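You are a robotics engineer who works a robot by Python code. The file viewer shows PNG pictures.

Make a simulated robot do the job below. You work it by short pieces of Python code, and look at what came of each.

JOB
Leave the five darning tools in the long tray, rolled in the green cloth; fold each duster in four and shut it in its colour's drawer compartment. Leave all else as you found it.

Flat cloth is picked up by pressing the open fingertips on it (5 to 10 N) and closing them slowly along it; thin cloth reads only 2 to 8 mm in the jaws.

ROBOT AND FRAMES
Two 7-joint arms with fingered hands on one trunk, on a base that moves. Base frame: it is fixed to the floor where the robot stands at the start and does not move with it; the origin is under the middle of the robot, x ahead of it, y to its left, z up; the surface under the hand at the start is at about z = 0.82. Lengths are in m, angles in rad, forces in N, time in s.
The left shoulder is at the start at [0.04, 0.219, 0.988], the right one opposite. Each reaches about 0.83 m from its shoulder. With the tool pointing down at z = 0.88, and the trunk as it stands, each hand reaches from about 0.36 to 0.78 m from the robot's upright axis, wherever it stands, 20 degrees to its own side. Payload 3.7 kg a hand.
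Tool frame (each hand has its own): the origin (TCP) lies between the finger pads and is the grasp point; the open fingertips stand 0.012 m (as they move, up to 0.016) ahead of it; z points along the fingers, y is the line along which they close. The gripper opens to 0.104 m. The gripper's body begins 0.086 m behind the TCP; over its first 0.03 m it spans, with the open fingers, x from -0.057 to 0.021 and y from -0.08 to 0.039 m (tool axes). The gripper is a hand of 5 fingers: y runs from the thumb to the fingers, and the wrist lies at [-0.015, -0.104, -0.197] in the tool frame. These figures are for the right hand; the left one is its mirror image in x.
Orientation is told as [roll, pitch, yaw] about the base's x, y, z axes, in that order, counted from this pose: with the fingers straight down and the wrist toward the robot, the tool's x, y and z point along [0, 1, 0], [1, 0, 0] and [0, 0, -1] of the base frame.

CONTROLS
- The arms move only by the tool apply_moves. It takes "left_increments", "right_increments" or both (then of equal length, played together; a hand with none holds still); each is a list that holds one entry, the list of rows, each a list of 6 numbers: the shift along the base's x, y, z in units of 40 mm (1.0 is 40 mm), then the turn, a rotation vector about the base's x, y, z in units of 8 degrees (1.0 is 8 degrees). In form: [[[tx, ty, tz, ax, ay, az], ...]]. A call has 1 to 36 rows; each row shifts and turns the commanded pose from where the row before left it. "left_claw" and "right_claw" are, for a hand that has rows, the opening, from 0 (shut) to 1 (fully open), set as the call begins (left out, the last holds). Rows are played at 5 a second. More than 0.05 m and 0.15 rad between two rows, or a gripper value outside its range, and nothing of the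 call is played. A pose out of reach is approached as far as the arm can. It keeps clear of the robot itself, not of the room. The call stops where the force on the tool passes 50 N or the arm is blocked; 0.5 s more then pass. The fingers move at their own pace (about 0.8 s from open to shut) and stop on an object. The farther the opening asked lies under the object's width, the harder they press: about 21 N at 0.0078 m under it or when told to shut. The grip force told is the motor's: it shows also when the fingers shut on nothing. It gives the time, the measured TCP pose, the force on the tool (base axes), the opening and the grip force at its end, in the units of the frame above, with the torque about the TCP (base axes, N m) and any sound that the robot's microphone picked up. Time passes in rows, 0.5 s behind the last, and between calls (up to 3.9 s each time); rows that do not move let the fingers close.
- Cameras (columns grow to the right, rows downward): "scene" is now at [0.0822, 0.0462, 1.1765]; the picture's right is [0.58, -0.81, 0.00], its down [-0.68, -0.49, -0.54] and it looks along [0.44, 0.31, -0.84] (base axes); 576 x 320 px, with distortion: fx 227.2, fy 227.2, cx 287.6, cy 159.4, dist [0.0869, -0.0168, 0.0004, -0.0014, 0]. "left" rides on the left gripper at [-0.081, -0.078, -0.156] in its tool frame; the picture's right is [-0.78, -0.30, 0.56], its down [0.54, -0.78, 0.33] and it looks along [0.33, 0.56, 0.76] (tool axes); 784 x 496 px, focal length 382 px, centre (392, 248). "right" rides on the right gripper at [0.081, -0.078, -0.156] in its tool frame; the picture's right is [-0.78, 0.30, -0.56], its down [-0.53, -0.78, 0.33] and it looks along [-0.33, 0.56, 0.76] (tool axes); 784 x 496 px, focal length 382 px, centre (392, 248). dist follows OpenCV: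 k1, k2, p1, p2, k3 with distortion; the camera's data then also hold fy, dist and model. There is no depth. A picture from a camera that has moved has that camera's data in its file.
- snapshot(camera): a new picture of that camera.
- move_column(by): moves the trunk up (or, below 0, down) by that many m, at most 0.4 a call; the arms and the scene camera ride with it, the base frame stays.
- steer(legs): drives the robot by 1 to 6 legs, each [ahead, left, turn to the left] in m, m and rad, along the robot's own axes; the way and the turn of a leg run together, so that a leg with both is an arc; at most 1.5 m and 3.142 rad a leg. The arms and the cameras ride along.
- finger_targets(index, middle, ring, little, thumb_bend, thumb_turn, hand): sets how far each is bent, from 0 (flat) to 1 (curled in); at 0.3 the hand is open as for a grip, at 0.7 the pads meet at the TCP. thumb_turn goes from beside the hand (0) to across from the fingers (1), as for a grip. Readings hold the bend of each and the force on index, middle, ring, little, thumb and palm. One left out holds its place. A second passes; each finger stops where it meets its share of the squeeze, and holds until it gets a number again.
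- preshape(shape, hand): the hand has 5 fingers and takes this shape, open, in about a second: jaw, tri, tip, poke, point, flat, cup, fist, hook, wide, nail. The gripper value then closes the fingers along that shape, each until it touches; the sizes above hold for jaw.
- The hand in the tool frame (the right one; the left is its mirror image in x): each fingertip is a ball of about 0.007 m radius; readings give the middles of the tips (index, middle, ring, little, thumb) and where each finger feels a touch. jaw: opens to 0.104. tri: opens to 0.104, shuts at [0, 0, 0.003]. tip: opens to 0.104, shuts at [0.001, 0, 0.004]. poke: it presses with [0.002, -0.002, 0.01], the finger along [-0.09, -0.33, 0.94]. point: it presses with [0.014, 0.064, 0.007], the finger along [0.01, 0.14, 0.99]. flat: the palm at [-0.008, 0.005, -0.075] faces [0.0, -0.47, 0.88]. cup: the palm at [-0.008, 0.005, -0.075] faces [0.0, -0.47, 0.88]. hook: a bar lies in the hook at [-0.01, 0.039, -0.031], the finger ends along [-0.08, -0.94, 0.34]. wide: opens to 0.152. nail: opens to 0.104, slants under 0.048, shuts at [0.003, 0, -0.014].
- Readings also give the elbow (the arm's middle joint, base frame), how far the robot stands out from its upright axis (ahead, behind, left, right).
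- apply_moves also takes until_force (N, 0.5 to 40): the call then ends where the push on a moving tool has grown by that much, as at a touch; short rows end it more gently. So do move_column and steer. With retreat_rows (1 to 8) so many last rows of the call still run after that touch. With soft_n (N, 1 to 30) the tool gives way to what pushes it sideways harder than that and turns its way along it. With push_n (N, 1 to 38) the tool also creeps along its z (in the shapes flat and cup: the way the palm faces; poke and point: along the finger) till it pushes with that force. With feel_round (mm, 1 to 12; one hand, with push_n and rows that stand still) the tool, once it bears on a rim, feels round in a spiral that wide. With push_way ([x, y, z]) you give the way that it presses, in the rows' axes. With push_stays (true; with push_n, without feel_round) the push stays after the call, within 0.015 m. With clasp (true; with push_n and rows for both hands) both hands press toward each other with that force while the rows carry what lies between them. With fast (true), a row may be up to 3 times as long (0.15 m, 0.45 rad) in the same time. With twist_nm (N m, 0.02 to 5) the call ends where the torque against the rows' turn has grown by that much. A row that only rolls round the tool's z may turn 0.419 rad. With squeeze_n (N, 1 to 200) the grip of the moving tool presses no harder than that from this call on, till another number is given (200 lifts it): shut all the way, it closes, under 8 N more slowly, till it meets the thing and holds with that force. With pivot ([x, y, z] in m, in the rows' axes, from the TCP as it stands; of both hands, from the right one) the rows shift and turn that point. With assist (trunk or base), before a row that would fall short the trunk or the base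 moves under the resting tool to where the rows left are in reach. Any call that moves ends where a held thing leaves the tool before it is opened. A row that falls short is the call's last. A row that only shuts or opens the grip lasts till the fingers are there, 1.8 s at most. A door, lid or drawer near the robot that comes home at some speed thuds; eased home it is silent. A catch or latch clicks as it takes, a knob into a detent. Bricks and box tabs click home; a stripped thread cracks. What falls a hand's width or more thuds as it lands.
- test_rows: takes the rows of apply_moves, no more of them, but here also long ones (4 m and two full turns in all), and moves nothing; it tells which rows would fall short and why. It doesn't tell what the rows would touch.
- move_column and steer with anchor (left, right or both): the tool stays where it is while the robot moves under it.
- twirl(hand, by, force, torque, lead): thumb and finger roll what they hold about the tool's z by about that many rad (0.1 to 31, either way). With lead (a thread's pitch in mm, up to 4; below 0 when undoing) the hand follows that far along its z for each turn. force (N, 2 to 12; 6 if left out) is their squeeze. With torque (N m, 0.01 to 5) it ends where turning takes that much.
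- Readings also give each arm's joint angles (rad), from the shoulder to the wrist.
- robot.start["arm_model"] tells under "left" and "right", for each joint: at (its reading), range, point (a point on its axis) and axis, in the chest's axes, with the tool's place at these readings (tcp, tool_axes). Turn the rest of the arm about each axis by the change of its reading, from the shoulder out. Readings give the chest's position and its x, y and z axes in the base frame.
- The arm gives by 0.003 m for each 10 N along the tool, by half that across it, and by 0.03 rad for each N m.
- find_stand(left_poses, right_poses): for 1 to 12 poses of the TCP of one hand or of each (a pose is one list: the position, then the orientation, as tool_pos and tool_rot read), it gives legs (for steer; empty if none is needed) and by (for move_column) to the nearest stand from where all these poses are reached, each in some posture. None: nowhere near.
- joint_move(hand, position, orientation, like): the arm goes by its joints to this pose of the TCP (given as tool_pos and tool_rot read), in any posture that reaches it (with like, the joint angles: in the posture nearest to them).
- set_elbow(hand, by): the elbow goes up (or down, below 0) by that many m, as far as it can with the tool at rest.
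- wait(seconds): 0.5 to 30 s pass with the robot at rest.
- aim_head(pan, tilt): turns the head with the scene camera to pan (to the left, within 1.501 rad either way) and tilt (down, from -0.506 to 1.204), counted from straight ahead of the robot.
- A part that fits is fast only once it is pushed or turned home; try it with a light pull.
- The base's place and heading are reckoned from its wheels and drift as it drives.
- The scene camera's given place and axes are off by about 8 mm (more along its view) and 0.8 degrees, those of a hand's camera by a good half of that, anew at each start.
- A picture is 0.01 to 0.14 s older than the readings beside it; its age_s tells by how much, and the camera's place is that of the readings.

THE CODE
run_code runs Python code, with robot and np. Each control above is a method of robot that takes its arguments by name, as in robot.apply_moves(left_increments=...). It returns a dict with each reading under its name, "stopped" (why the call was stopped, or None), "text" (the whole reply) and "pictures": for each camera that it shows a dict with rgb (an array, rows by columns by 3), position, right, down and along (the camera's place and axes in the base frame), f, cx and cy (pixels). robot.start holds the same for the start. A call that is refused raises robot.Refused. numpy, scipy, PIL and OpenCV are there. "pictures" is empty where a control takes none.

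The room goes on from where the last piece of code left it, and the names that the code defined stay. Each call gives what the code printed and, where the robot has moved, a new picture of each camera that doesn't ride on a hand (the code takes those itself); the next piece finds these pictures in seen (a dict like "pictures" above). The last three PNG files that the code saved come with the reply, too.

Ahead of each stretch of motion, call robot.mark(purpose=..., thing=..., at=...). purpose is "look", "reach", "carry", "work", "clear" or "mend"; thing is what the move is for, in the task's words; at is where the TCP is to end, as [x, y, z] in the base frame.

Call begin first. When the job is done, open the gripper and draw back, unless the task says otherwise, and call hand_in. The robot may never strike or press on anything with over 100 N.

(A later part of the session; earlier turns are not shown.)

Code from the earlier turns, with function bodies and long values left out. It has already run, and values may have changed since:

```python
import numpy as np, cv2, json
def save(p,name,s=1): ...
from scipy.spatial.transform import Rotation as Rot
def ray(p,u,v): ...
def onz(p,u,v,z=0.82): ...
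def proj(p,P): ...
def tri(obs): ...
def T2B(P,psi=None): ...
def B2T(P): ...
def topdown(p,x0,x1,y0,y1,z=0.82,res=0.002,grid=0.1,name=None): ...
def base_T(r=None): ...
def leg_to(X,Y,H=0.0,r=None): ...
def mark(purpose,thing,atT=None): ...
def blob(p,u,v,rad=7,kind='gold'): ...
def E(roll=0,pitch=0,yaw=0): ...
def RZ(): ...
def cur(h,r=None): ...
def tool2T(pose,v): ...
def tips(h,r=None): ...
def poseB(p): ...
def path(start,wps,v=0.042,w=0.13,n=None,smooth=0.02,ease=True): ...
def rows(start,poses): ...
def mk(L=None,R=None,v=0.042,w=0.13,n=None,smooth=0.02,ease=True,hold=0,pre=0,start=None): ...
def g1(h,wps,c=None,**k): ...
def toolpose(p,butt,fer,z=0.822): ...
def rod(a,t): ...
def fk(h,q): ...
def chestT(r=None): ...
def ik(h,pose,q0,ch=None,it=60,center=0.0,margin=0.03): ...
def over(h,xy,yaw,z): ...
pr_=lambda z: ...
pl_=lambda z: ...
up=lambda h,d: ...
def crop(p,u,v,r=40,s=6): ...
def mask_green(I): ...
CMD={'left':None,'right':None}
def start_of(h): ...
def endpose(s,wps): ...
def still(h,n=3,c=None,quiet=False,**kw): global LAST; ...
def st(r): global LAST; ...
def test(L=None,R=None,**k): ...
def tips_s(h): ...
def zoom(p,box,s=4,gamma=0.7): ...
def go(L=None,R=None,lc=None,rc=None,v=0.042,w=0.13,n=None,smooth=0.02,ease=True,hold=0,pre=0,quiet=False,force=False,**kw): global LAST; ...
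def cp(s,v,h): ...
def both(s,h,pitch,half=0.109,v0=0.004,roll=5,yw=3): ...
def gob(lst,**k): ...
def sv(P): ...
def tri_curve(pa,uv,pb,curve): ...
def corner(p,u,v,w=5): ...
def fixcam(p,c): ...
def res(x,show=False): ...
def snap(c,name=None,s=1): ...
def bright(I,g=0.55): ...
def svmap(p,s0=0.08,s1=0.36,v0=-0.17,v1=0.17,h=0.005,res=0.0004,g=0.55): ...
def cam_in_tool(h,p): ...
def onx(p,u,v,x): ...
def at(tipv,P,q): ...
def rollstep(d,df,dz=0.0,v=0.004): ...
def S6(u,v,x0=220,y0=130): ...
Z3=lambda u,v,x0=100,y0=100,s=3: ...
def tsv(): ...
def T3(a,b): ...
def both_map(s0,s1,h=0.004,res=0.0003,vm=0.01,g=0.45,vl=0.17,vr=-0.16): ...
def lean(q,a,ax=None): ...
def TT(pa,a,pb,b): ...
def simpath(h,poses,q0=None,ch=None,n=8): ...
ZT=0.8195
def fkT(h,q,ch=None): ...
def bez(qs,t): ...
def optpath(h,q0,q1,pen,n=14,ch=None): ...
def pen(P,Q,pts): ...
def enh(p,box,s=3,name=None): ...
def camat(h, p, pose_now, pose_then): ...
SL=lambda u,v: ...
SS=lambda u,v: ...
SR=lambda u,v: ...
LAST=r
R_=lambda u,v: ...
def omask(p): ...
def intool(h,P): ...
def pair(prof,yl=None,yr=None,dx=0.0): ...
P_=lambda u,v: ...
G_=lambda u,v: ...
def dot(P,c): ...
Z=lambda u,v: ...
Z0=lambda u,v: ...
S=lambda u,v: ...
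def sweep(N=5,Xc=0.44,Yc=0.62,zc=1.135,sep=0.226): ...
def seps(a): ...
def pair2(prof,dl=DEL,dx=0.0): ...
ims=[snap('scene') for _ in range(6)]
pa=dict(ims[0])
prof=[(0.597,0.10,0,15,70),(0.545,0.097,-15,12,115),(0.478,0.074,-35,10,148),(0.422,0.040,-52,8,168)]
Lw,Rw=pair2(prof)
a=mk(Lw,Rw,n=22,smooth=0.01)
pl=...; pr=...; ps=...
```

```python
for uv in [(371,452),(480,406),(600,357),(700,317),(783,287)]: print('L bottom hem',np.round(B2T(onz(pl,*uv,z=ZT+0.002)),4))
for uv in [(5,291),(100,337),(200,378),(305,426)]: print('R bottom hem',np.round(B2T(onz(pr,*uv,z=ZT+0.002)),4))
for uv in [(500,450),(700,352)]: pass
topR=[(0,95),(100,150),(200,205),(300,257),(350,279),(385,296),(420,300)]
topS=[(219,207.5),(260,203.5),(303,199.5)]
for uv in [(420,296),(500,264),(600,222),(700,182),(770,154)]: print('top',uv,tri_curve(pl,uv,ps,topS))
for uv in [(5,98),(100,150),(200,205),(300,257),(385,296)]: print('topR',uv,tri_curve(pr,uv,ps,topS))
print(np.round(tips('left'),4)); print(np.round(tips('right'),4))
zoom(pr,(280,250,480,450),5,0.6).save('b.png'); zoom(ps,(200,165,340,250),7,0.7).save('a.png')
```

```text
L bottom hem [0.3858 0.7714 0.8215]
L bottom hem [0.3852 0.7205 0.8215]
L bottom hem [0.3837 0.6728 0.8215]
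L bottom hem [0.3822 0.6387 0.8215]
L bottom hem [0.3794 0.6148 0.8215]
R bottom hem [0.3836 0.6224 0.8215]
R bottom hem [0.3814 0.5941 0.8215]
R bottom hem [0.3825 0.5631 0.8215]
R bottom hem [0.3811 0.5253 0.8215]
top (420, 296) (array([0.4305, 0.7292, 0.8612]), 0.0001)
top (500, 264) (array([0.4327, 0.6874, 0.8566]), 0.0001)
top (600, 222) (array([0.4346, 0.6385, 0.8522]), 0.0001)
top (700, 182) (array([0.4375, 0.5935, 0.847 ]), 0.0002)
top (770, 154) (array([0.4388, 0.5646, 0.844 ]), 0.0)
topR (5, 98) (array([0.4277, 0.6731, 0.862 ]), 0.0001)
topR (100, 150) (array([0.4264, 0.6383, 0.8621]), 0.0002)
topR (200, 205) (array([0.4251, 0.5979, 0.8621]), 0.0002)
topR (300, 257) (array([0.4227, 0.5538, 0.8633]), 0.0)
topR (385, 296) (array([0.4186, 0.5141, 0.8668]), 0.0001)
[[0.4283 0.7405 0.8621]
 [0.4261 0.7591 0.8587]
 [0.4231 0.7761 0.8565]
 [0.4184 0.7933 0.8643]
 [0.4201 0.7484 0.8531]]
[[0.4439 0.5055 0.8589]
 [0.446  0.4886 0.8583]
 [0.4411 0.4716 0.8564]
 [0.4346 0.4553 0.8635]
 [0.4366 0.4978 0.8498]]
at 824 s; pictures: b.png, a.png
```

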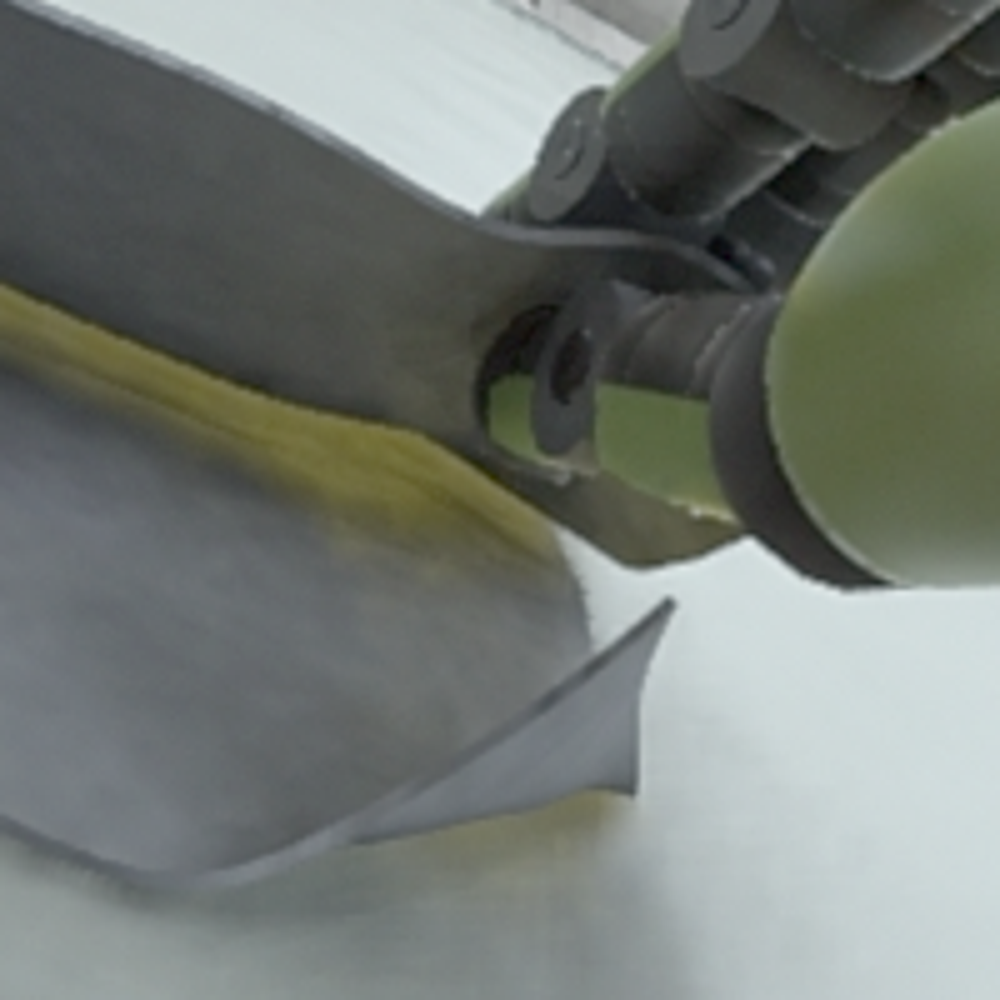

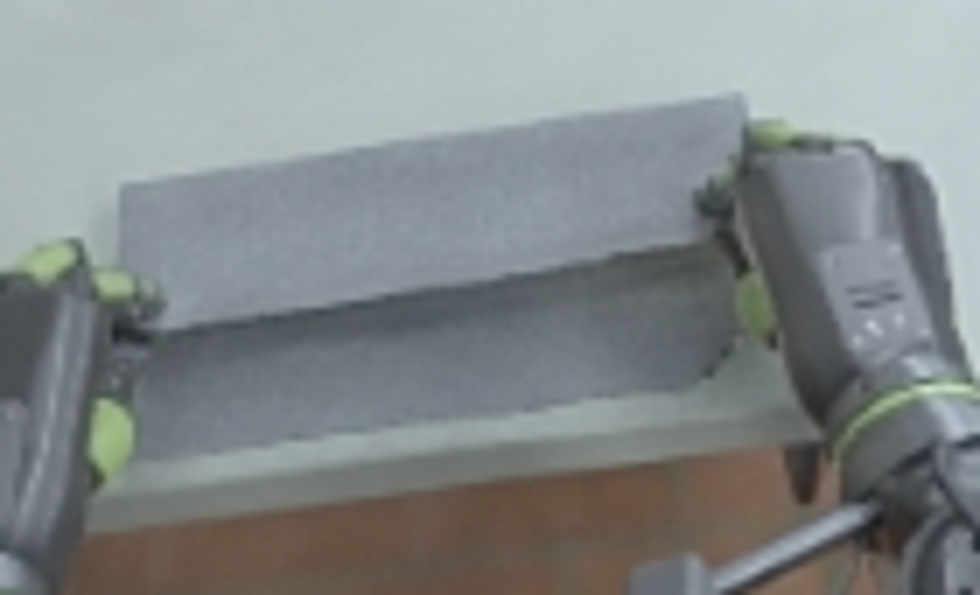

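```python
Lw=[(np.array([0.394,0.747,ZT+0.030]),E(-8,-55,0))]
Rw=[(np.array([0.403,0.498,ZT+0.030]),E(8,-55,0))]
mark('work','grey duster, first fold',Rw[-1][0])
r=go(Lw,Rw,n=6,hold=1)
pl=snap('left','pl.png'); pr=snap('right','pr.png'); ps=snap('scene')
topdown(ps,0.25,0.65,0.40,0.85,z=ZT,res=0.0006,grid=0.05,name='c.png')
```

```text
t=825.8 stop=None
 l T[0.3942 0.7479 0.8514] e[ -8.8 -54.8   0.5] F[ 1.1 -0.   0.1] w=0.0000 g=7.3 ff=[0.1, 0.0, 0.1, 0.1, 0.1, 0.1]
 r T[0.4019 0.499  0.8497] e[  7.1 -54.7   0.8] F[0.3 0.6 0. ] w=0.0001 g=7.5 ff=[0.0, 0.0, 0.0, 0.0, 0.0, 0.0]
at 826 s; pictures: scene, pl.png, pr.png, c.png
```

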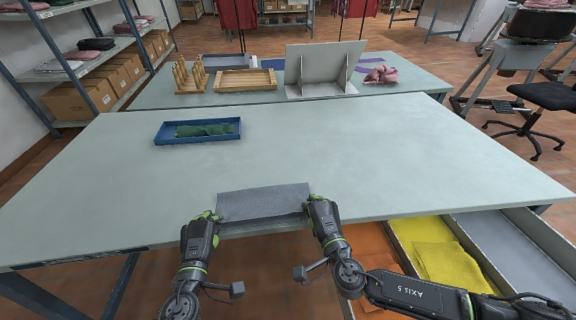

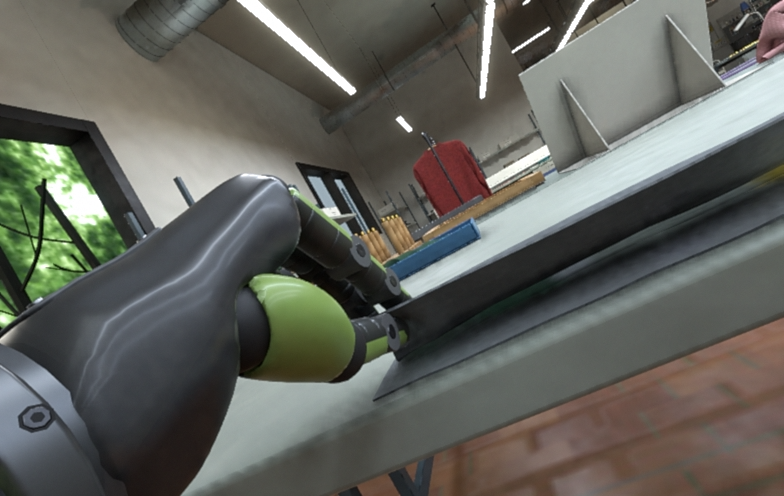

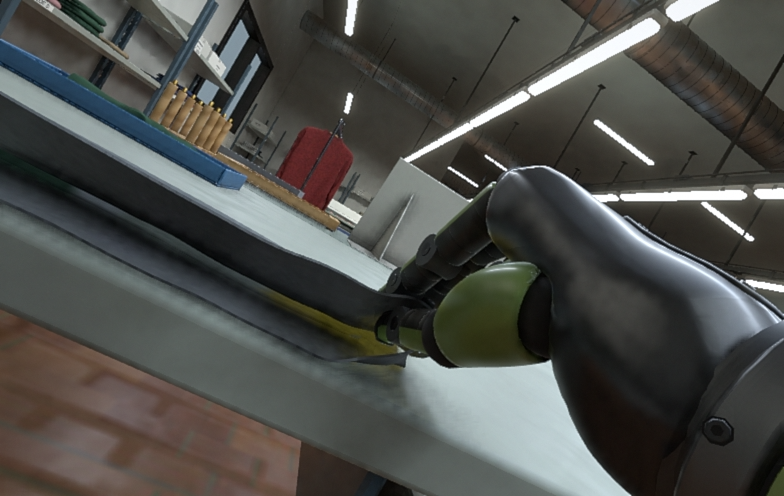

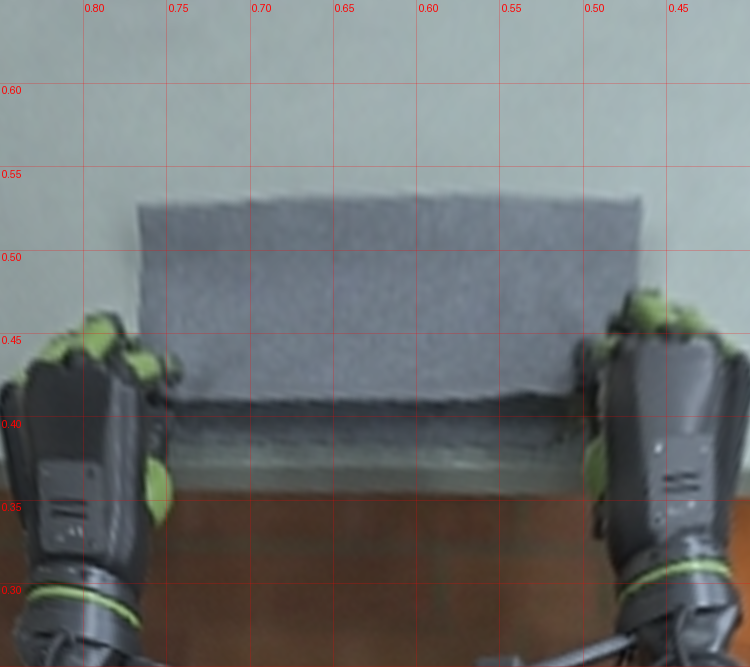

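```python
Lw=[(np.array([0.374,0.750,ZT+0.034]),E(-8,-55,0)),(np.array([0.358,0.765,ZT+0.07]),E(-8,-44,0))]
Rw=[(np.array([0.375,0.495,ZT+0.034]),E(8,-55,0)),(np.array([0.355,0.485,ZT+0.07]),E(8,-44,0))]
mark('clear','grey duster, let go of the corners',Rw[-1][0])
r=go(Lw,Rw,lc=0.2,rc=0.2,n=8,pre=2,smooth=0.008,hold=1)
pl=snap('left','pl.png'); pr=snap('right','pr.png'); ps=snap('scene')
topdown(ps,0.25,0.65,0.40,0.85,z=ZT,res=0.0006,grid=0.05,name='c.png')
```

```text
t=829.2 stop=None
 l T[0.3583 0.7657 0.8908] e[ -8.6 -44.1   0.5] F[0.3 0.3 0.3] w=0.0202 g=0.1 ff=[0.1, 0.1, 0.0, 0.0, 0.0, 0.0]
 r T[0.3521 0.4847 0.8921] e[  7.5 -44.    0.3] F[-0.7 -0.1 -0.5] w=0.0195 g=0.0 ff=[0.1, 0.0, 0.0, 0.1, 0.0, 0.0]
at 829 s; pictures: scene, pl.png, pr.png, c.png
```

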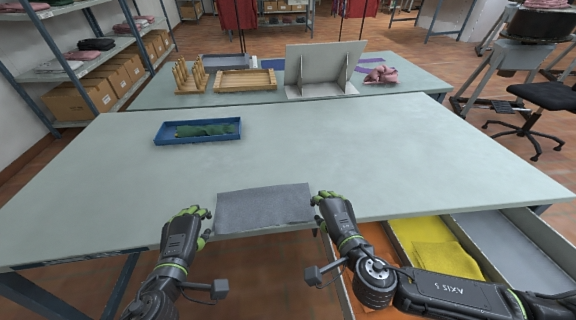

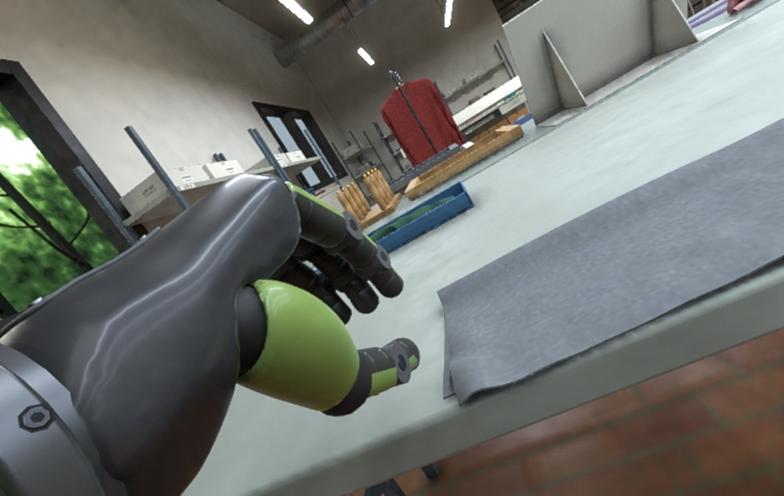

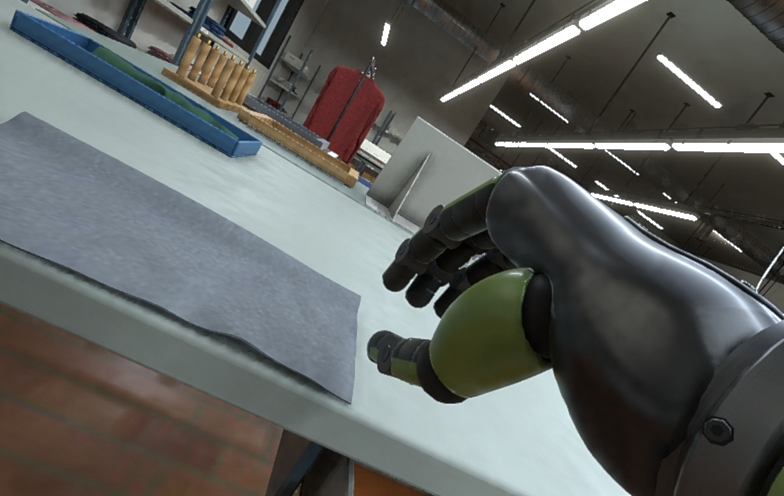

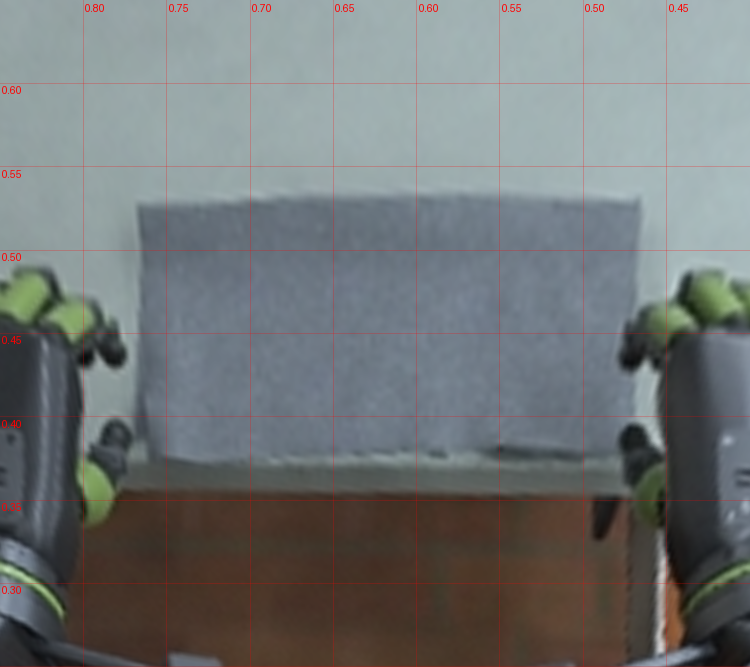

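```python
for nm,p,uv,z in [('far-left',pl,(438,292),0.012),('near-left low',pl,(444,397),0.002),('near-left top',pl,(461,406),0.002),('far-right',pr,(361,296),0.010),('near-right',pr,(351,403),0.003),('far-left(R)',pr,(23,112),0.012)]:
    print(nm,np.round(B2T(onz(p,*uv,z=ZT+z)),4))
print(TT(pl,(438,292),pr,(23,112)))
print(chestT(), base_T(), LAST['stands out'], LAST['trunk travel left (down, up)'])
print([ (np.round(j['range'],2)) for j in robot.start['arm_model']['left']['joints']] if 'joints' in robot.start['arm_model']['left'] else robot.start['arm_model']['left'])
```

```text
far-left [0.5185 0.7668 0.8315]
near-left low [0.3853 0.772  0.8215]
near-left top [0.3716 0.7619 0.8215]
far-right [0.5183 0.4663 0.8295]
near-right [0.3695 0.4721 0.8225]
far-left(R) [0.5198 0.7717 0.8315]
(array([0.5098, 0.7651, 0.8349]), np.float64(0.0001))
[-0.1132  0.6293  1.1676  0.002 ] [-0.1166  0.6288  0.002 ] [0.505, 0.34, 0.511, 0.526] [-0.406, 0.066]
{'at': [0.09634, 1.3563, 0.58538, 2.20138, 1.43745, -1.69855, 0.50527], 'range': [[-1.15192, 2.96706], [-0.40143, 2.56563], [-2.56563, 2.56563], [0.03491, 2.51327], [-2.86234, 2.86234], [-2.00713, 2.00713], [-3.00197, 3.00197]], 'point': [[0.0392, 0.1487, 0.0009], [0.0392, 0.2172, 0.001], [0.0412, 0.3102, -0.0189], [0.0613, 0.5296, -0.0532], [0.1285, 0.5016, 0.0091], [0.251, 0.4055, 0.1332], [0.2842, 0.4056, 0.0893]], 'axis': [[0.0, -1.0, -0.002], [0.9953, -0.0002, 0.0969], [-0.0206, -0.9775, 0.2099], [0.6289, -0.1759, -0.7573], [-0.6156, 0.4823, -0.6232], [-0.3871, -0.8739, -0.294], [-0.6024, -0.0017, 0.7982]], 'slides': [False, False, False, False, False, False, False], 'tcp': [0.3556, 0.391, -0.064], 'tool_axes': [[0.0008, 1.0, 0.0028], [1.0, -0.0008, 0.0007], [0.0007, 0.0028, -1.0]]}
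at 829 s; pictures: none, as the robot has not moved
```

```python
pick=(np.array([0.446,0.619,ZT+0.017]),E(0,-0.6,-90))
above=(np.array([0.44,0.625,ZT+0.07]),E(0,-3,-88))
mid=(np.array([0.38,0.72,ZT+0.12]),E(-5,-25,-40))
lift=(np.array([0.43,0.619,0.99]),E(0,-8,-90))
qp=simpath('left',[mid,above,pick,lift])
def simfrom(h,start,poses,q0,ch,n=8,pr_=True):
    q=np.array(q0); p0=start; worst=0
    for P in poses:
        for t in np.linspace(0,1,n+1)[1:]:
            pp=(p0[0]+(P[0]-p0[0])*t,Rot.from_rotvec((P[1]*p0[1].inv()).as_rotvec()*t)*p0[1])
            q,e,pts=ik(h,pp,q,ch,it=14); worst=max(worst,e)
        if pr_: print('  ',np.round(P[0],3),np.round(q,2),round(e,4),'elbow',np.round(pts[3],2),'wrist',np.round(pts[6],2))
        p0=P
    return q,worst
for by in (-0.10,-0.20,-0.30):
  for cz in (1.168,1.08):
    ch=np.array([-0.114,by,cz,0.0]); dy=by-0.629
    st0=(lift[0]+[0,dy,0],lift[1])
    P=[(np.array([0.238,-0.27,0.94]),E(0,-20,-90)),(np.array([0.238,-0.20,0.83]),E(0,-40,-90)),(np.array([0.238,-0.068,0.758]),E(0,-38,-90)),(np.array([0.238,-0.057,0.744]),E(0,-35,-90))]
    print(by,cz); simfrom('left',st0,P,qp,ch)
```

```text
[0.38 0.72 0.94] [ 1.16  0.99 -1.41  2.04  0.77 -0.49  0.68] 0.0 elbow [0.1 1.1 1.1]
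[0.44  0.625 0.89 ] [ 1.37  0.32 -1.51  1.09  1.96 -1.02 -0.95] 0.0 elbow [0.23 0.93 1.11]
[0.446 0.619 0.836] [ 1.25  0.21 -1.41  0.91  1.83 -1.07 -1.06] 0.0 elbow [0.22 0.9  1.07]
[0.43  0.619 0.99 ] [ 1.39  0.35 -1.22  1.19  1.87 -1.21 -0.84] 0.0 elbow [0.23 0.94 1.12]
-0.1 1.168
   [ 0.238 -0.27   0.94 ] [ 1.17  0.27 -1.39  1.83  1.3  -0.74 -0.11] 0.0 elbow [0.21 0.18 1.05] wrist [ 0.25 -0.15  1.06]
   [ 0.238 -0.2    0.83 ] [ 0.61  0.5  -1.17  1.72  1.94 -0.55 -1.26] 0.0 elbow [0.1  0.25 0.94] wrist [ 0.25 -0.05  0.9 ]
   [ 0.238 -0.068  0.758] [ 0.32  0.65 -0.83  1.58  2.09 -0.89 -1.63] 0.0 elbow [0.02 0.3  0.93] wrist [0.25 0.08 0.83]
   [ 0.238 -0.057  0.744] [ 0.26  0.61 -0.73  1.57  1.95 -0.96 -1.58] 0.0 elbow [0.01 0.29 0.91] wrist [0.25 0.09 0.83]
-0.1 1.08
   [ 0.238 -0.27   0.94 ] [ 1.36  0.26 -1.32  1.87  1.44 -0.82 -0.01] 0.0 elbow [0.23 0.18 1.02] wrist [ 0.25 -0.15  1.06]
   [ 0.238 -0.2    0.83 ] [ 0.82  0.57 -1.23  1.92  1.8  -0.49 -0.87] 0.0 elbow [0.13 0.27 0.9 ] wrist [ 0.25 -0.05  0.9 ]
   [ 0.238 -0.068  0.758] [ 0.45  0.8  -0.89  1.84  2.1  -0.79 -1.38] 0.0 elbow [0.04 0.33 0.88] wrist [0.25 0.08 0.83]
   [ 0.238 -0.057  0.744] [ 0.39  0.77 -0.8   1.83  1.98 -0.86 -1.32] 0.0 elbow [0.03 0.33 0.87] wrist [0.25 0.09 0.83]
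-0.2 1.168
   [ 0.238 -0.27   0.94 ] [ 1.1   0.58 -1.3   2.02  1.47 -0.77 -0.31] 0.0 elbow [0.17 0.18 1.05] wrist [ 0.25 -0.15  1.06]
   [ 0.238 -0.2    0.83 ] [ 0.47  0.72 -0.97  1.78  2.11 -0.73 -1.44] 0.0 elbow [0.05 0.21 0.95] wrist [ 0.25 -0.05  0.9 ]
   [ 0.238 -0.068  0.758] [ 0.21  0.76 -0.61  1.5   2.18 -1.13 -1.75] 0.0 elbow [-0.01  0.23  0.94] wrist [0.25 0.08 0.83]
   [ 0.238 -0.057  0.744] [ 0.15  0.7  -0.48  1.48  2.03 -1.21 -1.7 ] 0.0 elbow [-0.02  0.22  0.93] wrist [0.25 0.09 0.83]
-0.2 1.08
   [ 0.238 -0.27   0.94 ] [ 1.28  0.57 -1.21  2.06  1.6  -0.87 -0.18] 0.0 elbow [0.19 0.17 1.01] wrist [ 0.25 -0.15  1.06]
   [ 0.238 -0.2    0.83 ] [ 0.62  0.81 -0.97  1.98  2.05 -0.69 -1.14] 0.0 elbow [0.07 0.24 0.9 ] wrist [ 0.25 -0.05  0.9 ]
   [ 0.238 -0.068  0.758] [ 0.26  0.92 -0.59  1.77  2.23 -1.05 -1.54] 0.0 elbow [-0.01  0.26  0.89] wrist [0.25 0.08 0.83]
   [ 0.238 -0.057  0.744] [ 0.18  0.85 -0.45  1.75  2.09 -1.15 -1.48] 0.0 elbow [-0.02  0.25  0.87] wrist [0.25 0.09 0.83]
-0.3 1.168
   [ 0.238 -0.27   0.94 ] [ 0.99  0.88 -1.16  2.1   1.75 -0.82 -0.62] 0.0 elbow [0.11 0.15 1.06] wrist [ 0.25 -0.15  1.06]
   [ 0.238 -0.2    0.83 ] [ 0.34  0.9  -0.77  1.74  2.3  -0.95 -1.62] 0.0 elbow [0.01 0.16 0.98] wrist [ 0.25 -0.05  0.9 ]
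   [ 0.238 -0.068  0.758] [ 0.16  0.83 -0.43  1.32  2.22 -1.41 -1.86] 0.0 elbow [-0.02  0.15  0.95] wrist [0.25 0.08 0.83]
   [ 0.238 -0.057  0.744] [ 0.14  0.77 -0.32  1.29  2.09 -1.46 -1.84] 0.0 elbow [-0.02  0.13  0.94] wrist [0.25 0.09 0.83]
-0.3 1.08
   [ 0.238 -0.27   0.94 ] [ 1.17  0.87 -1.06  2.14  1.85 -0.95 -0.46] 0.0 elbow [0.13 0.15 1.01] wrist [ 0.25 -0.15  1.06]
   [ 0.238 -0.2    0.83 ] [ 0.44  1.01 -0.72  1.94  2.31 -0.9  -1.39] 0.0 elbow [0.02 0.18 0.93] wrist [ 0.25 -0.05  0.9 ]
   [ 0.238 -0.068  0.758] [ 0.12  0.97 -0.33  1.59  2.3  -1.35 -1.66] 0.0 elbow [-0.03  0.18  0.9 ] wrist [0.25 0.08 0.83]
   [ 0.238 -0.057  0.744] [ 0.08  0.89 -0.2   1.56  2.15 -1.43 -1.61] 0.0 elbow [-0.04  0.16  0.88] wrist [0.25 0.09 0.83]
at 829 s; pictures: none, as the robot has not moved
```

```python
for bx,by,cz in ((-0.20,-0.15,1.168),(-0.22,-0.15,1.12),(-0.24,-0.12,1.10)):
    ch=np.array([bx+0.003,by,cz,0.0]); st0=(lift[0]+[bx+0.117,by-0.629,cz-1.168],lift[1])
    P=[(np.array([0.238,-0.27,0.94]),E(0,-20,-90)),(np.array([0.238,-0.20,0.83]),E(0,-40,-90)),(np.array([0.238,-0.068,0.758]),E(0,-38,-90)),(np.array([0.238,-0.057,0.744]),E(0,-35,-90)),
       (np.array([0.22,0.0,0.86]),E(0,-30,-80)),(np.array([0.08,0.09,0.88]),E(0,-40,-30)),(np.array([0.0,0.107,0.76]),E(0,-55,0)),(np.array([0.043,0.107,0.724]),E(0,-58,0)),(np.array([0.2,0.107,0.724]),E(0,-58,0)),(np.array([0.35,0.107,0.724]),E(0,-58,0))]
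    print(bx,by,cz); simfrom('left',st0,P,qp,ch)
```

```text
-0.2 -0.15 1.168
   [ 0.238 -0.27   0.94 ] [ 1.15  0.34 -1.26  1.61  1.63 -0.83 -0.55] 0.0 elbow [0.12 0.16 1.05] wrist [ 0.25 -0.15  1.06]
   [ 0.238 -0.2    0.83 ] [ 0.61  0.43 -0.91  1.43  2.03 -0.88 -1.41] 0.0 elbow [0.02 0.19 0.94] wrist [ 0.25 -0.05  0.9 ]
   [ 0.238 -0.068  0.758] [ 0.45  0.52 -0.65  1.21  2.05 -1.21 -1.69] 0.0 elbow [-0.02  0.21  0.92] wrist [0.25 0.08 0.83]
   [ 0.238 -0.057  0.744] [ 0.43  0.49 -0.57  1.19  1.94 -1.26 -1.67] 0.0 elbow [-0.02  0.21  0.92] wrist [0.25 0.09 0.83]
   [0.22 0.   0.86] [ 0.29  0.78 -0.38  1.74  1.88 -1.12 -1.2 ] 0.0 elbow [-0.07  0.29  0.95] wrist [0.21 0.14 0.96]
   [0.08 0.09 0.88] [-0.97  0.42  0.46  2.41  1.79 -0.51 -1.25] 0.0 elbow [-0.38  0.21  0.99] wrist [-0.05  0.18  0.95]
   [0.    0.107 0.76 ] [-0.91 -0.37  0.53  1.89  2.4  -0.96 -2.38] 0.0013 elbow [-0.38 -0.04  0.97] wrist [-0.17  0.12  0.79]
   [0.043 0.107 0.724] [-0.72 -0.34  0.55  1.7   2.39 -0.99 -2.45] 0.0 elbow [-0.34 -0.03  0.93] wrist [-0.12  0.12  0.74]
   [0.2   0.107 0.724] [-0.36 -0.26  0.47  1.6   2.23 -0.7  -2.37] 0.0 elbow [-0.25 -0.    0.87] wrist [0.03 0.12 0.74]
   [0.35  0.107 0.724] [ 0.07 -0.2   0.51  1.25  2.11 -0.61 -2.38] 0.0 elbow [-0.12  0.01  0.86] wrist [0.18 0.12 0.74]
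-0.22 -0.15 1.12
   [ 0.238 -0.27   0.94 ] [ 1.24  0.31 -1.21  1.55  1.7  -0.91 -0.54] 0.0 elbow [0.12 0.15 1.03] wrist [ 0.25 -0.15  1.06]
   [ 0.238 -0.2    0.83 ] [ 0.7   0.44 -0.89  1.46  2.01 -0.9  -1.29] 0.0 elbow [0.02 0.19 0.91] wrist [ 0.25 -0.05  0.9 ]
   [ 0.238 -0.068  0.758] [ 0.53  0.55 -0.64  1.28  2.05 -1.21 -1.57] 0.0 elbow [-0.02  0.22  0.89] wrist [0.25 0.08 0.83]
   [ 0.238 -0.057  0.744] [ 0.5   0.52 -0.57  1.26  1.94 -1.26 -1.55] 0.0 elbow [-0.03  0.22  0.88] wrist [0.25 0.09 0.83]
   [0.22 0.   0.86] [ 0.42  0.8  -0.4   1.74  1.9  -1.15 -1.09] 0.0 elbow [-0.07  0.29  0.92] wrist [0.21 0.14 0.96]
   [0.08 0.09 0.88] [-0.95  0.55  0.54  2.48  1.59 -0.47 -0.86] 0.0188 elbow [-0.38  0.24  0.95] wrist [-0.04  0.19  0.94]
   [0.    0.107 0.76 ] [-0.97 -0.37  0.49  2.09  2.35 -0.83 -2.28] 0.0012 elbow [-0.41 -0.04  0.94] wrist [-0.17  0.12  0.79]
   [0.043 0.107 0.724] [-0.79 -0.33  0.48  1.91  2.37 -0.83 -2.37] 0.0 elbow [-0.38 -0.03  0.89] wrist [-0.12  0.12  0.74]
   [0.2   0.107 0.724] [-0.39 -0.21  0.37  1.78  2.17 -0.52 -2.23] 0.0 elbow [-0.28  0.01  0.83] wrist [0.03 0.12 0.74]
   [0.35  0.107 0.724] [ 0.05 -0.15  0.37  1.41  2.04 -0.42 -2.2 ] 0.0 elbow [-0.14  0.03  0.81] wrist [0.18 0.12 0.74]
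-0.24 -0.12 1.1
   [ 0.238 -0.27   0.94 ] [ 1.3   0.2  -1.2   1.39  1.73 -0.94 -0.57] 0.0 elbow [0.11 0.14 1.02] wrist [ 0.25 -0.15  1.06]
   [ 0.238 -0.2    0.83 ] [ 0.78  0.35 -0.9   1.38  1.97 -0.91 -1.23] 0.0 elbow [0.02 0.19 0.89] wrist [ 0.25 -0.05  0.9 ]
   [ 0.238 -0.068  0.758] [ 0.6   0.48 -0.67  1.25  2.02 -1.19 -1.5 ] 0.0 elbow [-0.02  0.23  0.87] wrist [0.25 0.08 0.83]
   [ 0.238 -0.057  0.744] [ 0.58  0.46 -0.61  1.24  1.92 -1.23 -1.48] 0.0 elbow [-0.03  0.23  0.87] wrist [0.25 0.09 0.83]
   [0.22 0.   0.86] [ 0.54  0.74 -0.47  1.72  1.84 -1.14 -0.99] 0.0 elbow [-0.06  0.3   0.9 ] wrist [0.21 0.14 0.96]
   [0.08 0.09 0.88] [-0.89  0.72  0.43  2.48  1.07 -0.37 -0.29] 0.0657 elbow [-0.37  0.31  0.94] wrist [-0.04  0.21  0.92]
   [0.    0.107 0.76 ] [-1.08  0.44 -0.18  2.19  0.79  0.69 -0.64] 0.0 elbow [-0.44  0.23  0.95] wrist [-0.17  0.12  0.79]
   [0.043 0.107 0.724] [-0.83  0.53 -0.33  2.01  0.92  0.8  -0.7 ] 0.0 elbow [-0.39  0.25  0.9 ] wrist [-0.12  0.12  0.74]
   [0.2   0.107 0.724] [-0.37  0.41 -0.29  1.84  1.17  0.48 -0.88] 0.0 elbow [-0.29  0.22  0.82] wrist [0.03 0.12 0.74]
   [0.35  0.107 0.724] [ 0.09  0.33 -0.34  1.43  1.21  0.36 -0.86] 0.0 elbow [-0.15  0.19  0.8 ] wrist [0.18 0.12 0.74]
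at 829 s; pictures: none, as the robot has not moved
```

```python
mid=(np.array([0.395,0.705,ZT+0.115]),E(-5,-22,-42))
above=(np.array([0.445,0.620,ZT+0.055]),E(0,-0.6,-90))
Rpark=[(np.array([0.33,0.38,0.95]),E(8,-42,0)),(np.array([0.29,0.23,1.0]),E(8,-38,0))]
print(simpath('right',Rpark))
mark('reach','grey duster, its middle',[0.445,0.619,ZT+0.017])
r=go([mid,above],Rpark,lc=0.64,n=16,hold=1)
print(r['left_joint angles'],r['right_joint angles'])
pl=snap('left','pl.png'); ps=snap('scene','ps.png',2)
print(np.round(tips('left'),4))
```

```text
[0.33 0.38 0.95] [ 0.41  1.38 -1.    2.42 -0.51 -0.92  1.82] 0.0 elbow [-0.03  0.1   1.1 ]
[0.29 0.23 1.  ] [ 0.68  1.99 -1.27  2.31 -0.96 -0.44  2.66] 0.0 elbow [-0.14  0.11  1.26]
[ 0.6838  1.9872 -1.2665  2.3053 -0.9625 -0.4417  2.6578]
t=833.8 stop=None
 l T[0.4459 0.6224 0.8757] e[ -0.2  -0.7 -90. ] F[-0.4 -0.4  0.6] w=0.0666 g=0.0 ff=[0.0, 0.0, 0.0, 0.0, 0.1, 0.0]
 r T[0.2897 0.2283 1.0023] e[  7.3 -38.2   0.6] F[-0.5  0.2 -0.1] w=0.0195 g=0.1 ff=[0.0, 0.0, 0.0, 0.0, 0.0, 0.0]
[1.363, 0.262, -1.511, 0.997, 1.95, -1.058, -1.007] [0.613, 2.011, -1.215, 2.309, -1.005, -0.464, 2.714]
[[0.4406 0.5827 0.8723]
 [0.4568 0.5824 0.8719]
 [0.473  0.5813 0.8764]
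 [0.4893 0.5791 0.8881]
 [0.4461 0.6634 0.8721]]
at 834 s; pictures: scene, pl.png, ps.png
```

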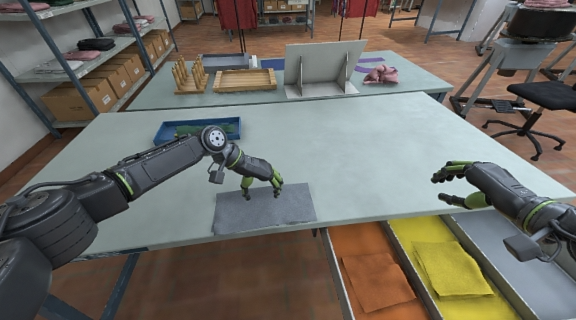

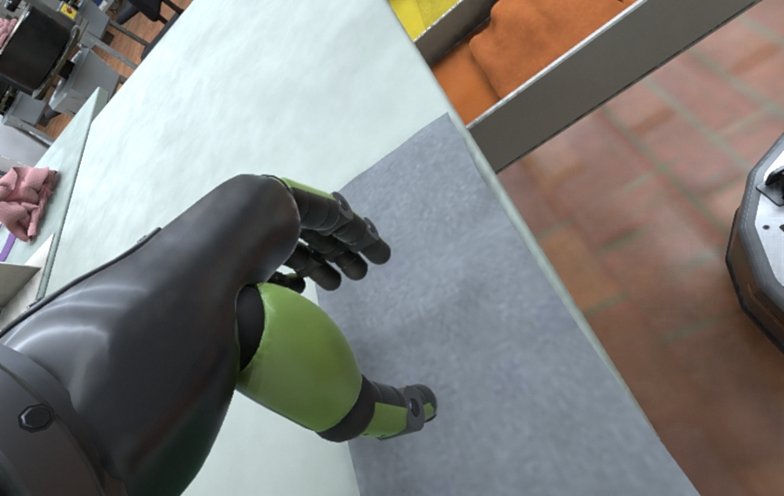

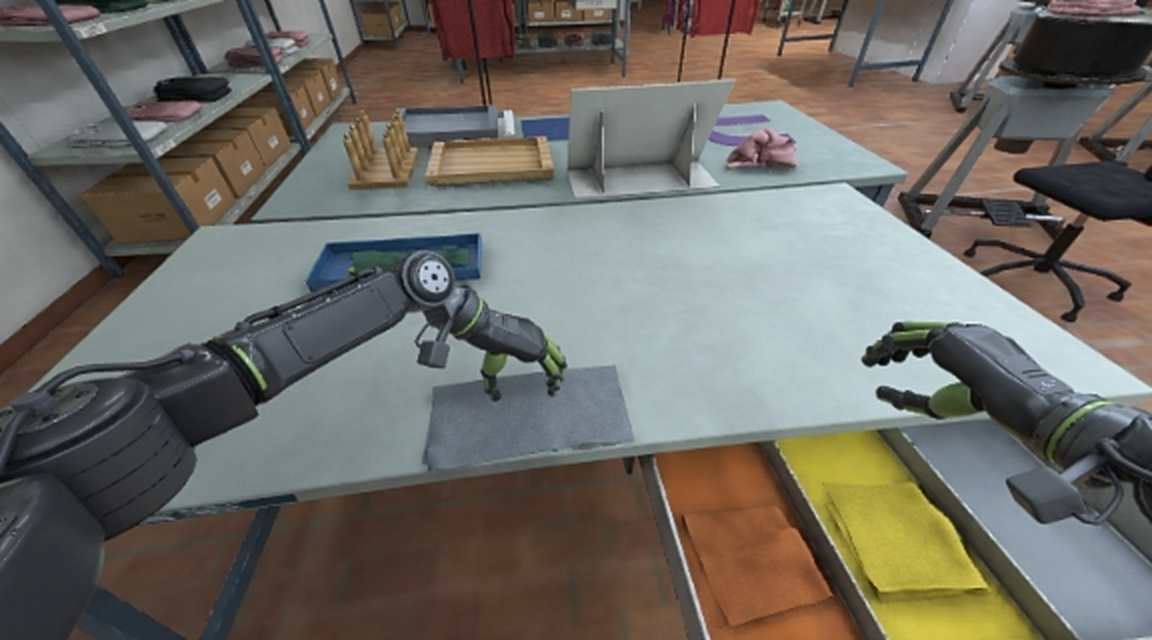

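```python
print(np.round(B2T(onz(pl,448,114,z=ZT+0.003)),4),np.round(B2T(onz(pl,338,191,z=ZT+0.005)),4),np.round(B2T(onz(pl,357,490,z=ZT+0.01)),4),np.round(B2T(onz(pl,690,486,z=ZT+0.003)),4))
pick=(np.array([0.446,0.617,ZT+0.017]),E(0,-0.6,-90))
mark('reach','grey duster, its middle',pick[0])
r=go([pick],n=4,quiet=True)
r=still('left',6,push_n=8)
r=still('left',12,c=0,push_n=7,squeeze_n=7.6)
pl=snap('left','pl.png'); ps=snap('scene','ps.png',2)
```

```text
[0.372  0.4765 0.8225] [0.4802 0.4704 0.8245] [0.5216 0.6814 0.8295] [0.3712 0.7238 0.8225]
t=836.3 stop=None
 l T[0.4457 0.6196 0.8323] e[ -0.1  -0.6 -89.8] F[-0.2  0.4  5. ] w=0.0666 g=0.0 ff=[0.0, 0.1, 0.0, 0.0, 0.1, 0.1]
 r T[0.2882 0.2281 1.0006] e[  7.2 -38.    0.6] F[ 0.2 -0.   0.1] w=0.0195 g=0.1 ff=[0.0, 0.0, 0.1, 0.0, 0.0, 0.1]
t=839.2 stop=None
 l T[0.4467 0.6197 0.8342] e[ -0.   -0.7 -89.9] F[-0.2  0.4  7.2] w=0.0001 g=0.1 ff=[0.0, 0.0, 0.0, 0.1, 0.0, 0.1]
 r T[0.2883 0.228  1.0006] e[  7.2 -38.    0.6] F[ 0.1 -0.  -0. ] w=0.0195 g=0.0 ff=[0.0, 0.0, 0.0, 0.0, 0.0, 0.0]
at 839 s; pictures: scene, pl.png, ps.png
```

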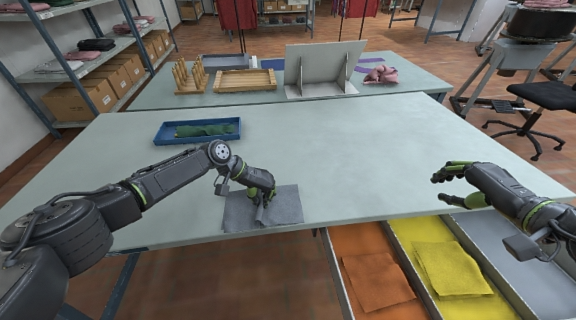

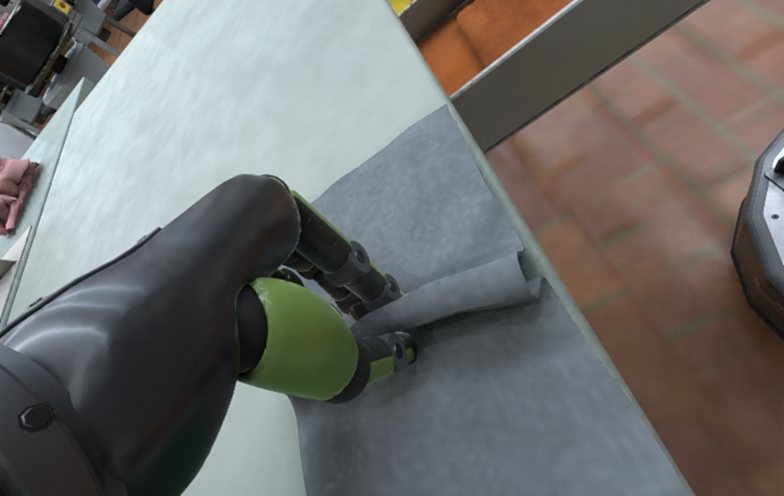

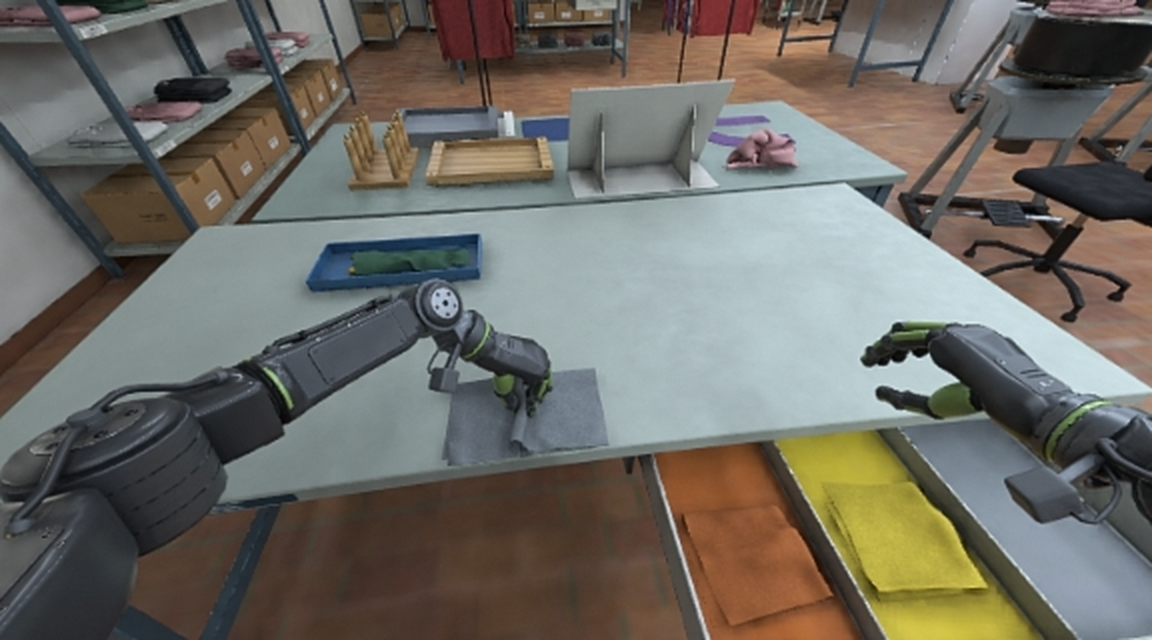

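```python
CMD['left']=None
mark('work','grey duster, second fold',[0.44,0.619,0.995])
p,q=cur('left')
r=go([(p+[0,0,0.03],E(0,-0.6,-90)),(np.array([0.44,0.619,0.995]),E(0,-6,-90))],n=11,pre=2,hold=1)
pl=snap('left','pl.png'); ps=snap('scene','ps.png',2)
zoom(ps,(200,110,340,250),6,0.7).save('a.png')
```

```text
t=842.4 stop=None
 l T[0.4391 0.6183 0.9897] e[ -0.2  -5.7 -89.9] F[-0.2  1.1 -0.3] w=0.0001 g=7.3 ff=[0.0, 0.1, 0.0, 0.0, 0.1, 0.1]
 r T[0.2887 0.228  1.0005] e[  7.2 -38.    0.6] F[-0.3 -0.3  0.2] w=0.0195 g=0.0 ff=[0.1, 0.0, 0.1, 0.0, 0.0, 0.1]
at 843 s; pictures: scene, pl.png, ps.png, a.png
```

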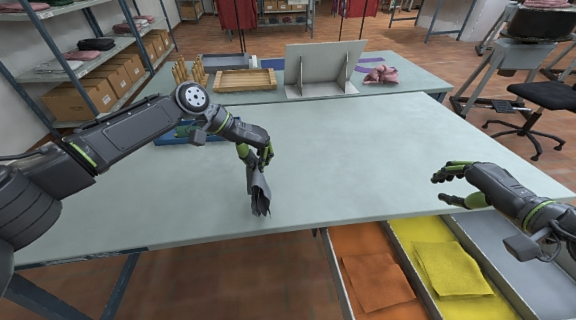

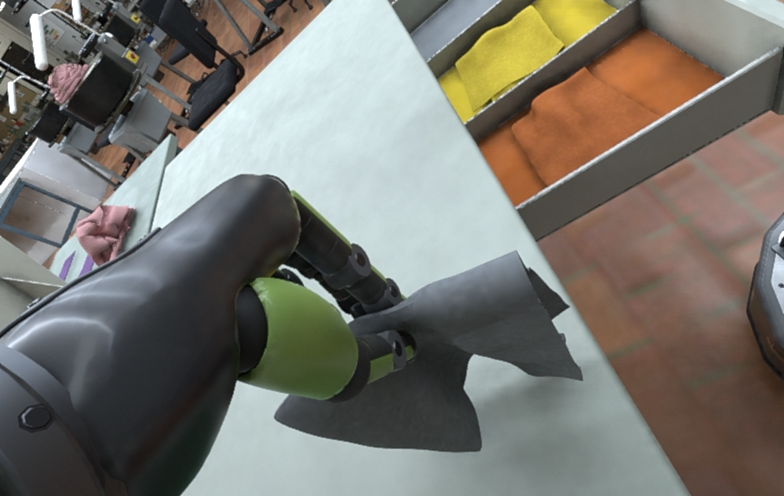

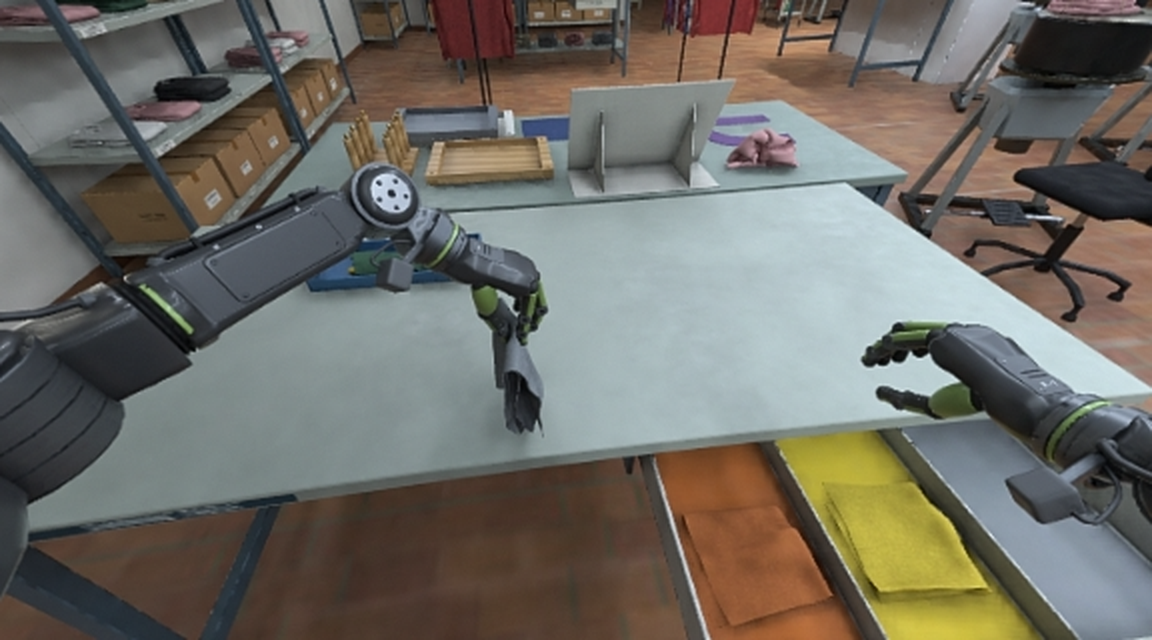

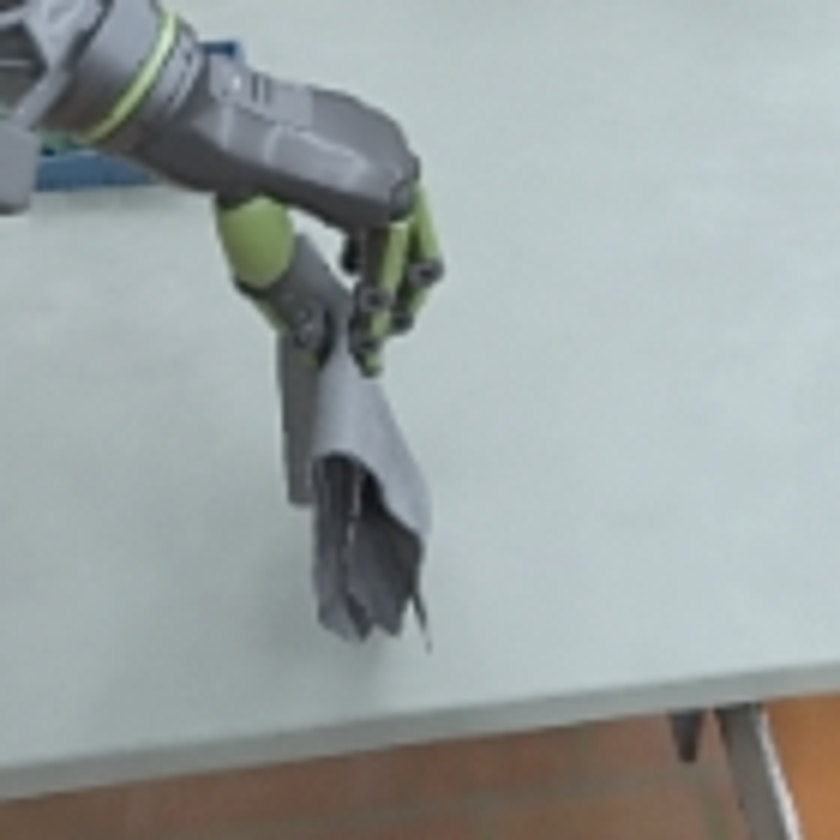

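```python
mark('carry','grey duster, to the grey compartment',[0.356,-0.06,0.99])
leg=leg_to(-0.19,-0.06,0.0); print(leg)
r=robot.steer(legs=[leg]); st(r); LAST=r
CMD['left']=None; CMD['right']=None
r=robot.aim_head(pan=-0.05,tilt=0.92); st(r); LAST=r
print(base_T(),chestT())
pl=snap('left','pl.png'); ps=snap('scene','ps.png',2)
topdown(ps,-0.02,0.45,-0.35,0.50,z=0.762,res=0.001,grid=0.05,name='c.png')
```

```text
[-0.07408748387765807, -0.688693956985402, -0.0020000000000000018]
t=847.9 stop=None
 l T[ 0.3597 -0.1094  0.989 ] e[ -0.3  -5.7 -91. ] F[-0.6  0.2  0.5] w=0.0001 g=8.2 ff=[0.0, 0.0, 0.0, 0.0, 0.0, 0.0]
 r T[ 0.2028 -0.4968  1.0028] e[  7.3 -37.9  -0.5] F[0.3 0.3 0.2] w=0.0195 g=0.1 ff=[0.0, 0.1, 0.0, 0.0, 0.1, 0.1]
t=849.2 stop=None
 l T[ 0.3613 -0.1099  0.9904] e[ -0.3  -5.7 -91. ] F[-0.2 -0.6 -0.6] w=0.0001 g=7.7 ff=[0.0, 0.1, 0.0, 0.1, 0.1, 0.0]
 r T[ 0.2037 -0.4971  1.0026] e[  7.3 -38.1  -0.5] F[-0.9  0.2 -0.9] w=0.0195 g=0.0 ff=[0.0, 0.1, 0.0, 0.1, 0.0, 0.1]
[-0.1948 -0.085  -0.022 ] [-0.1908 -0.0904  1.1678 -0.022 ]
at 850 s; pictures: scene, pl.png, ps.png, c.png
```

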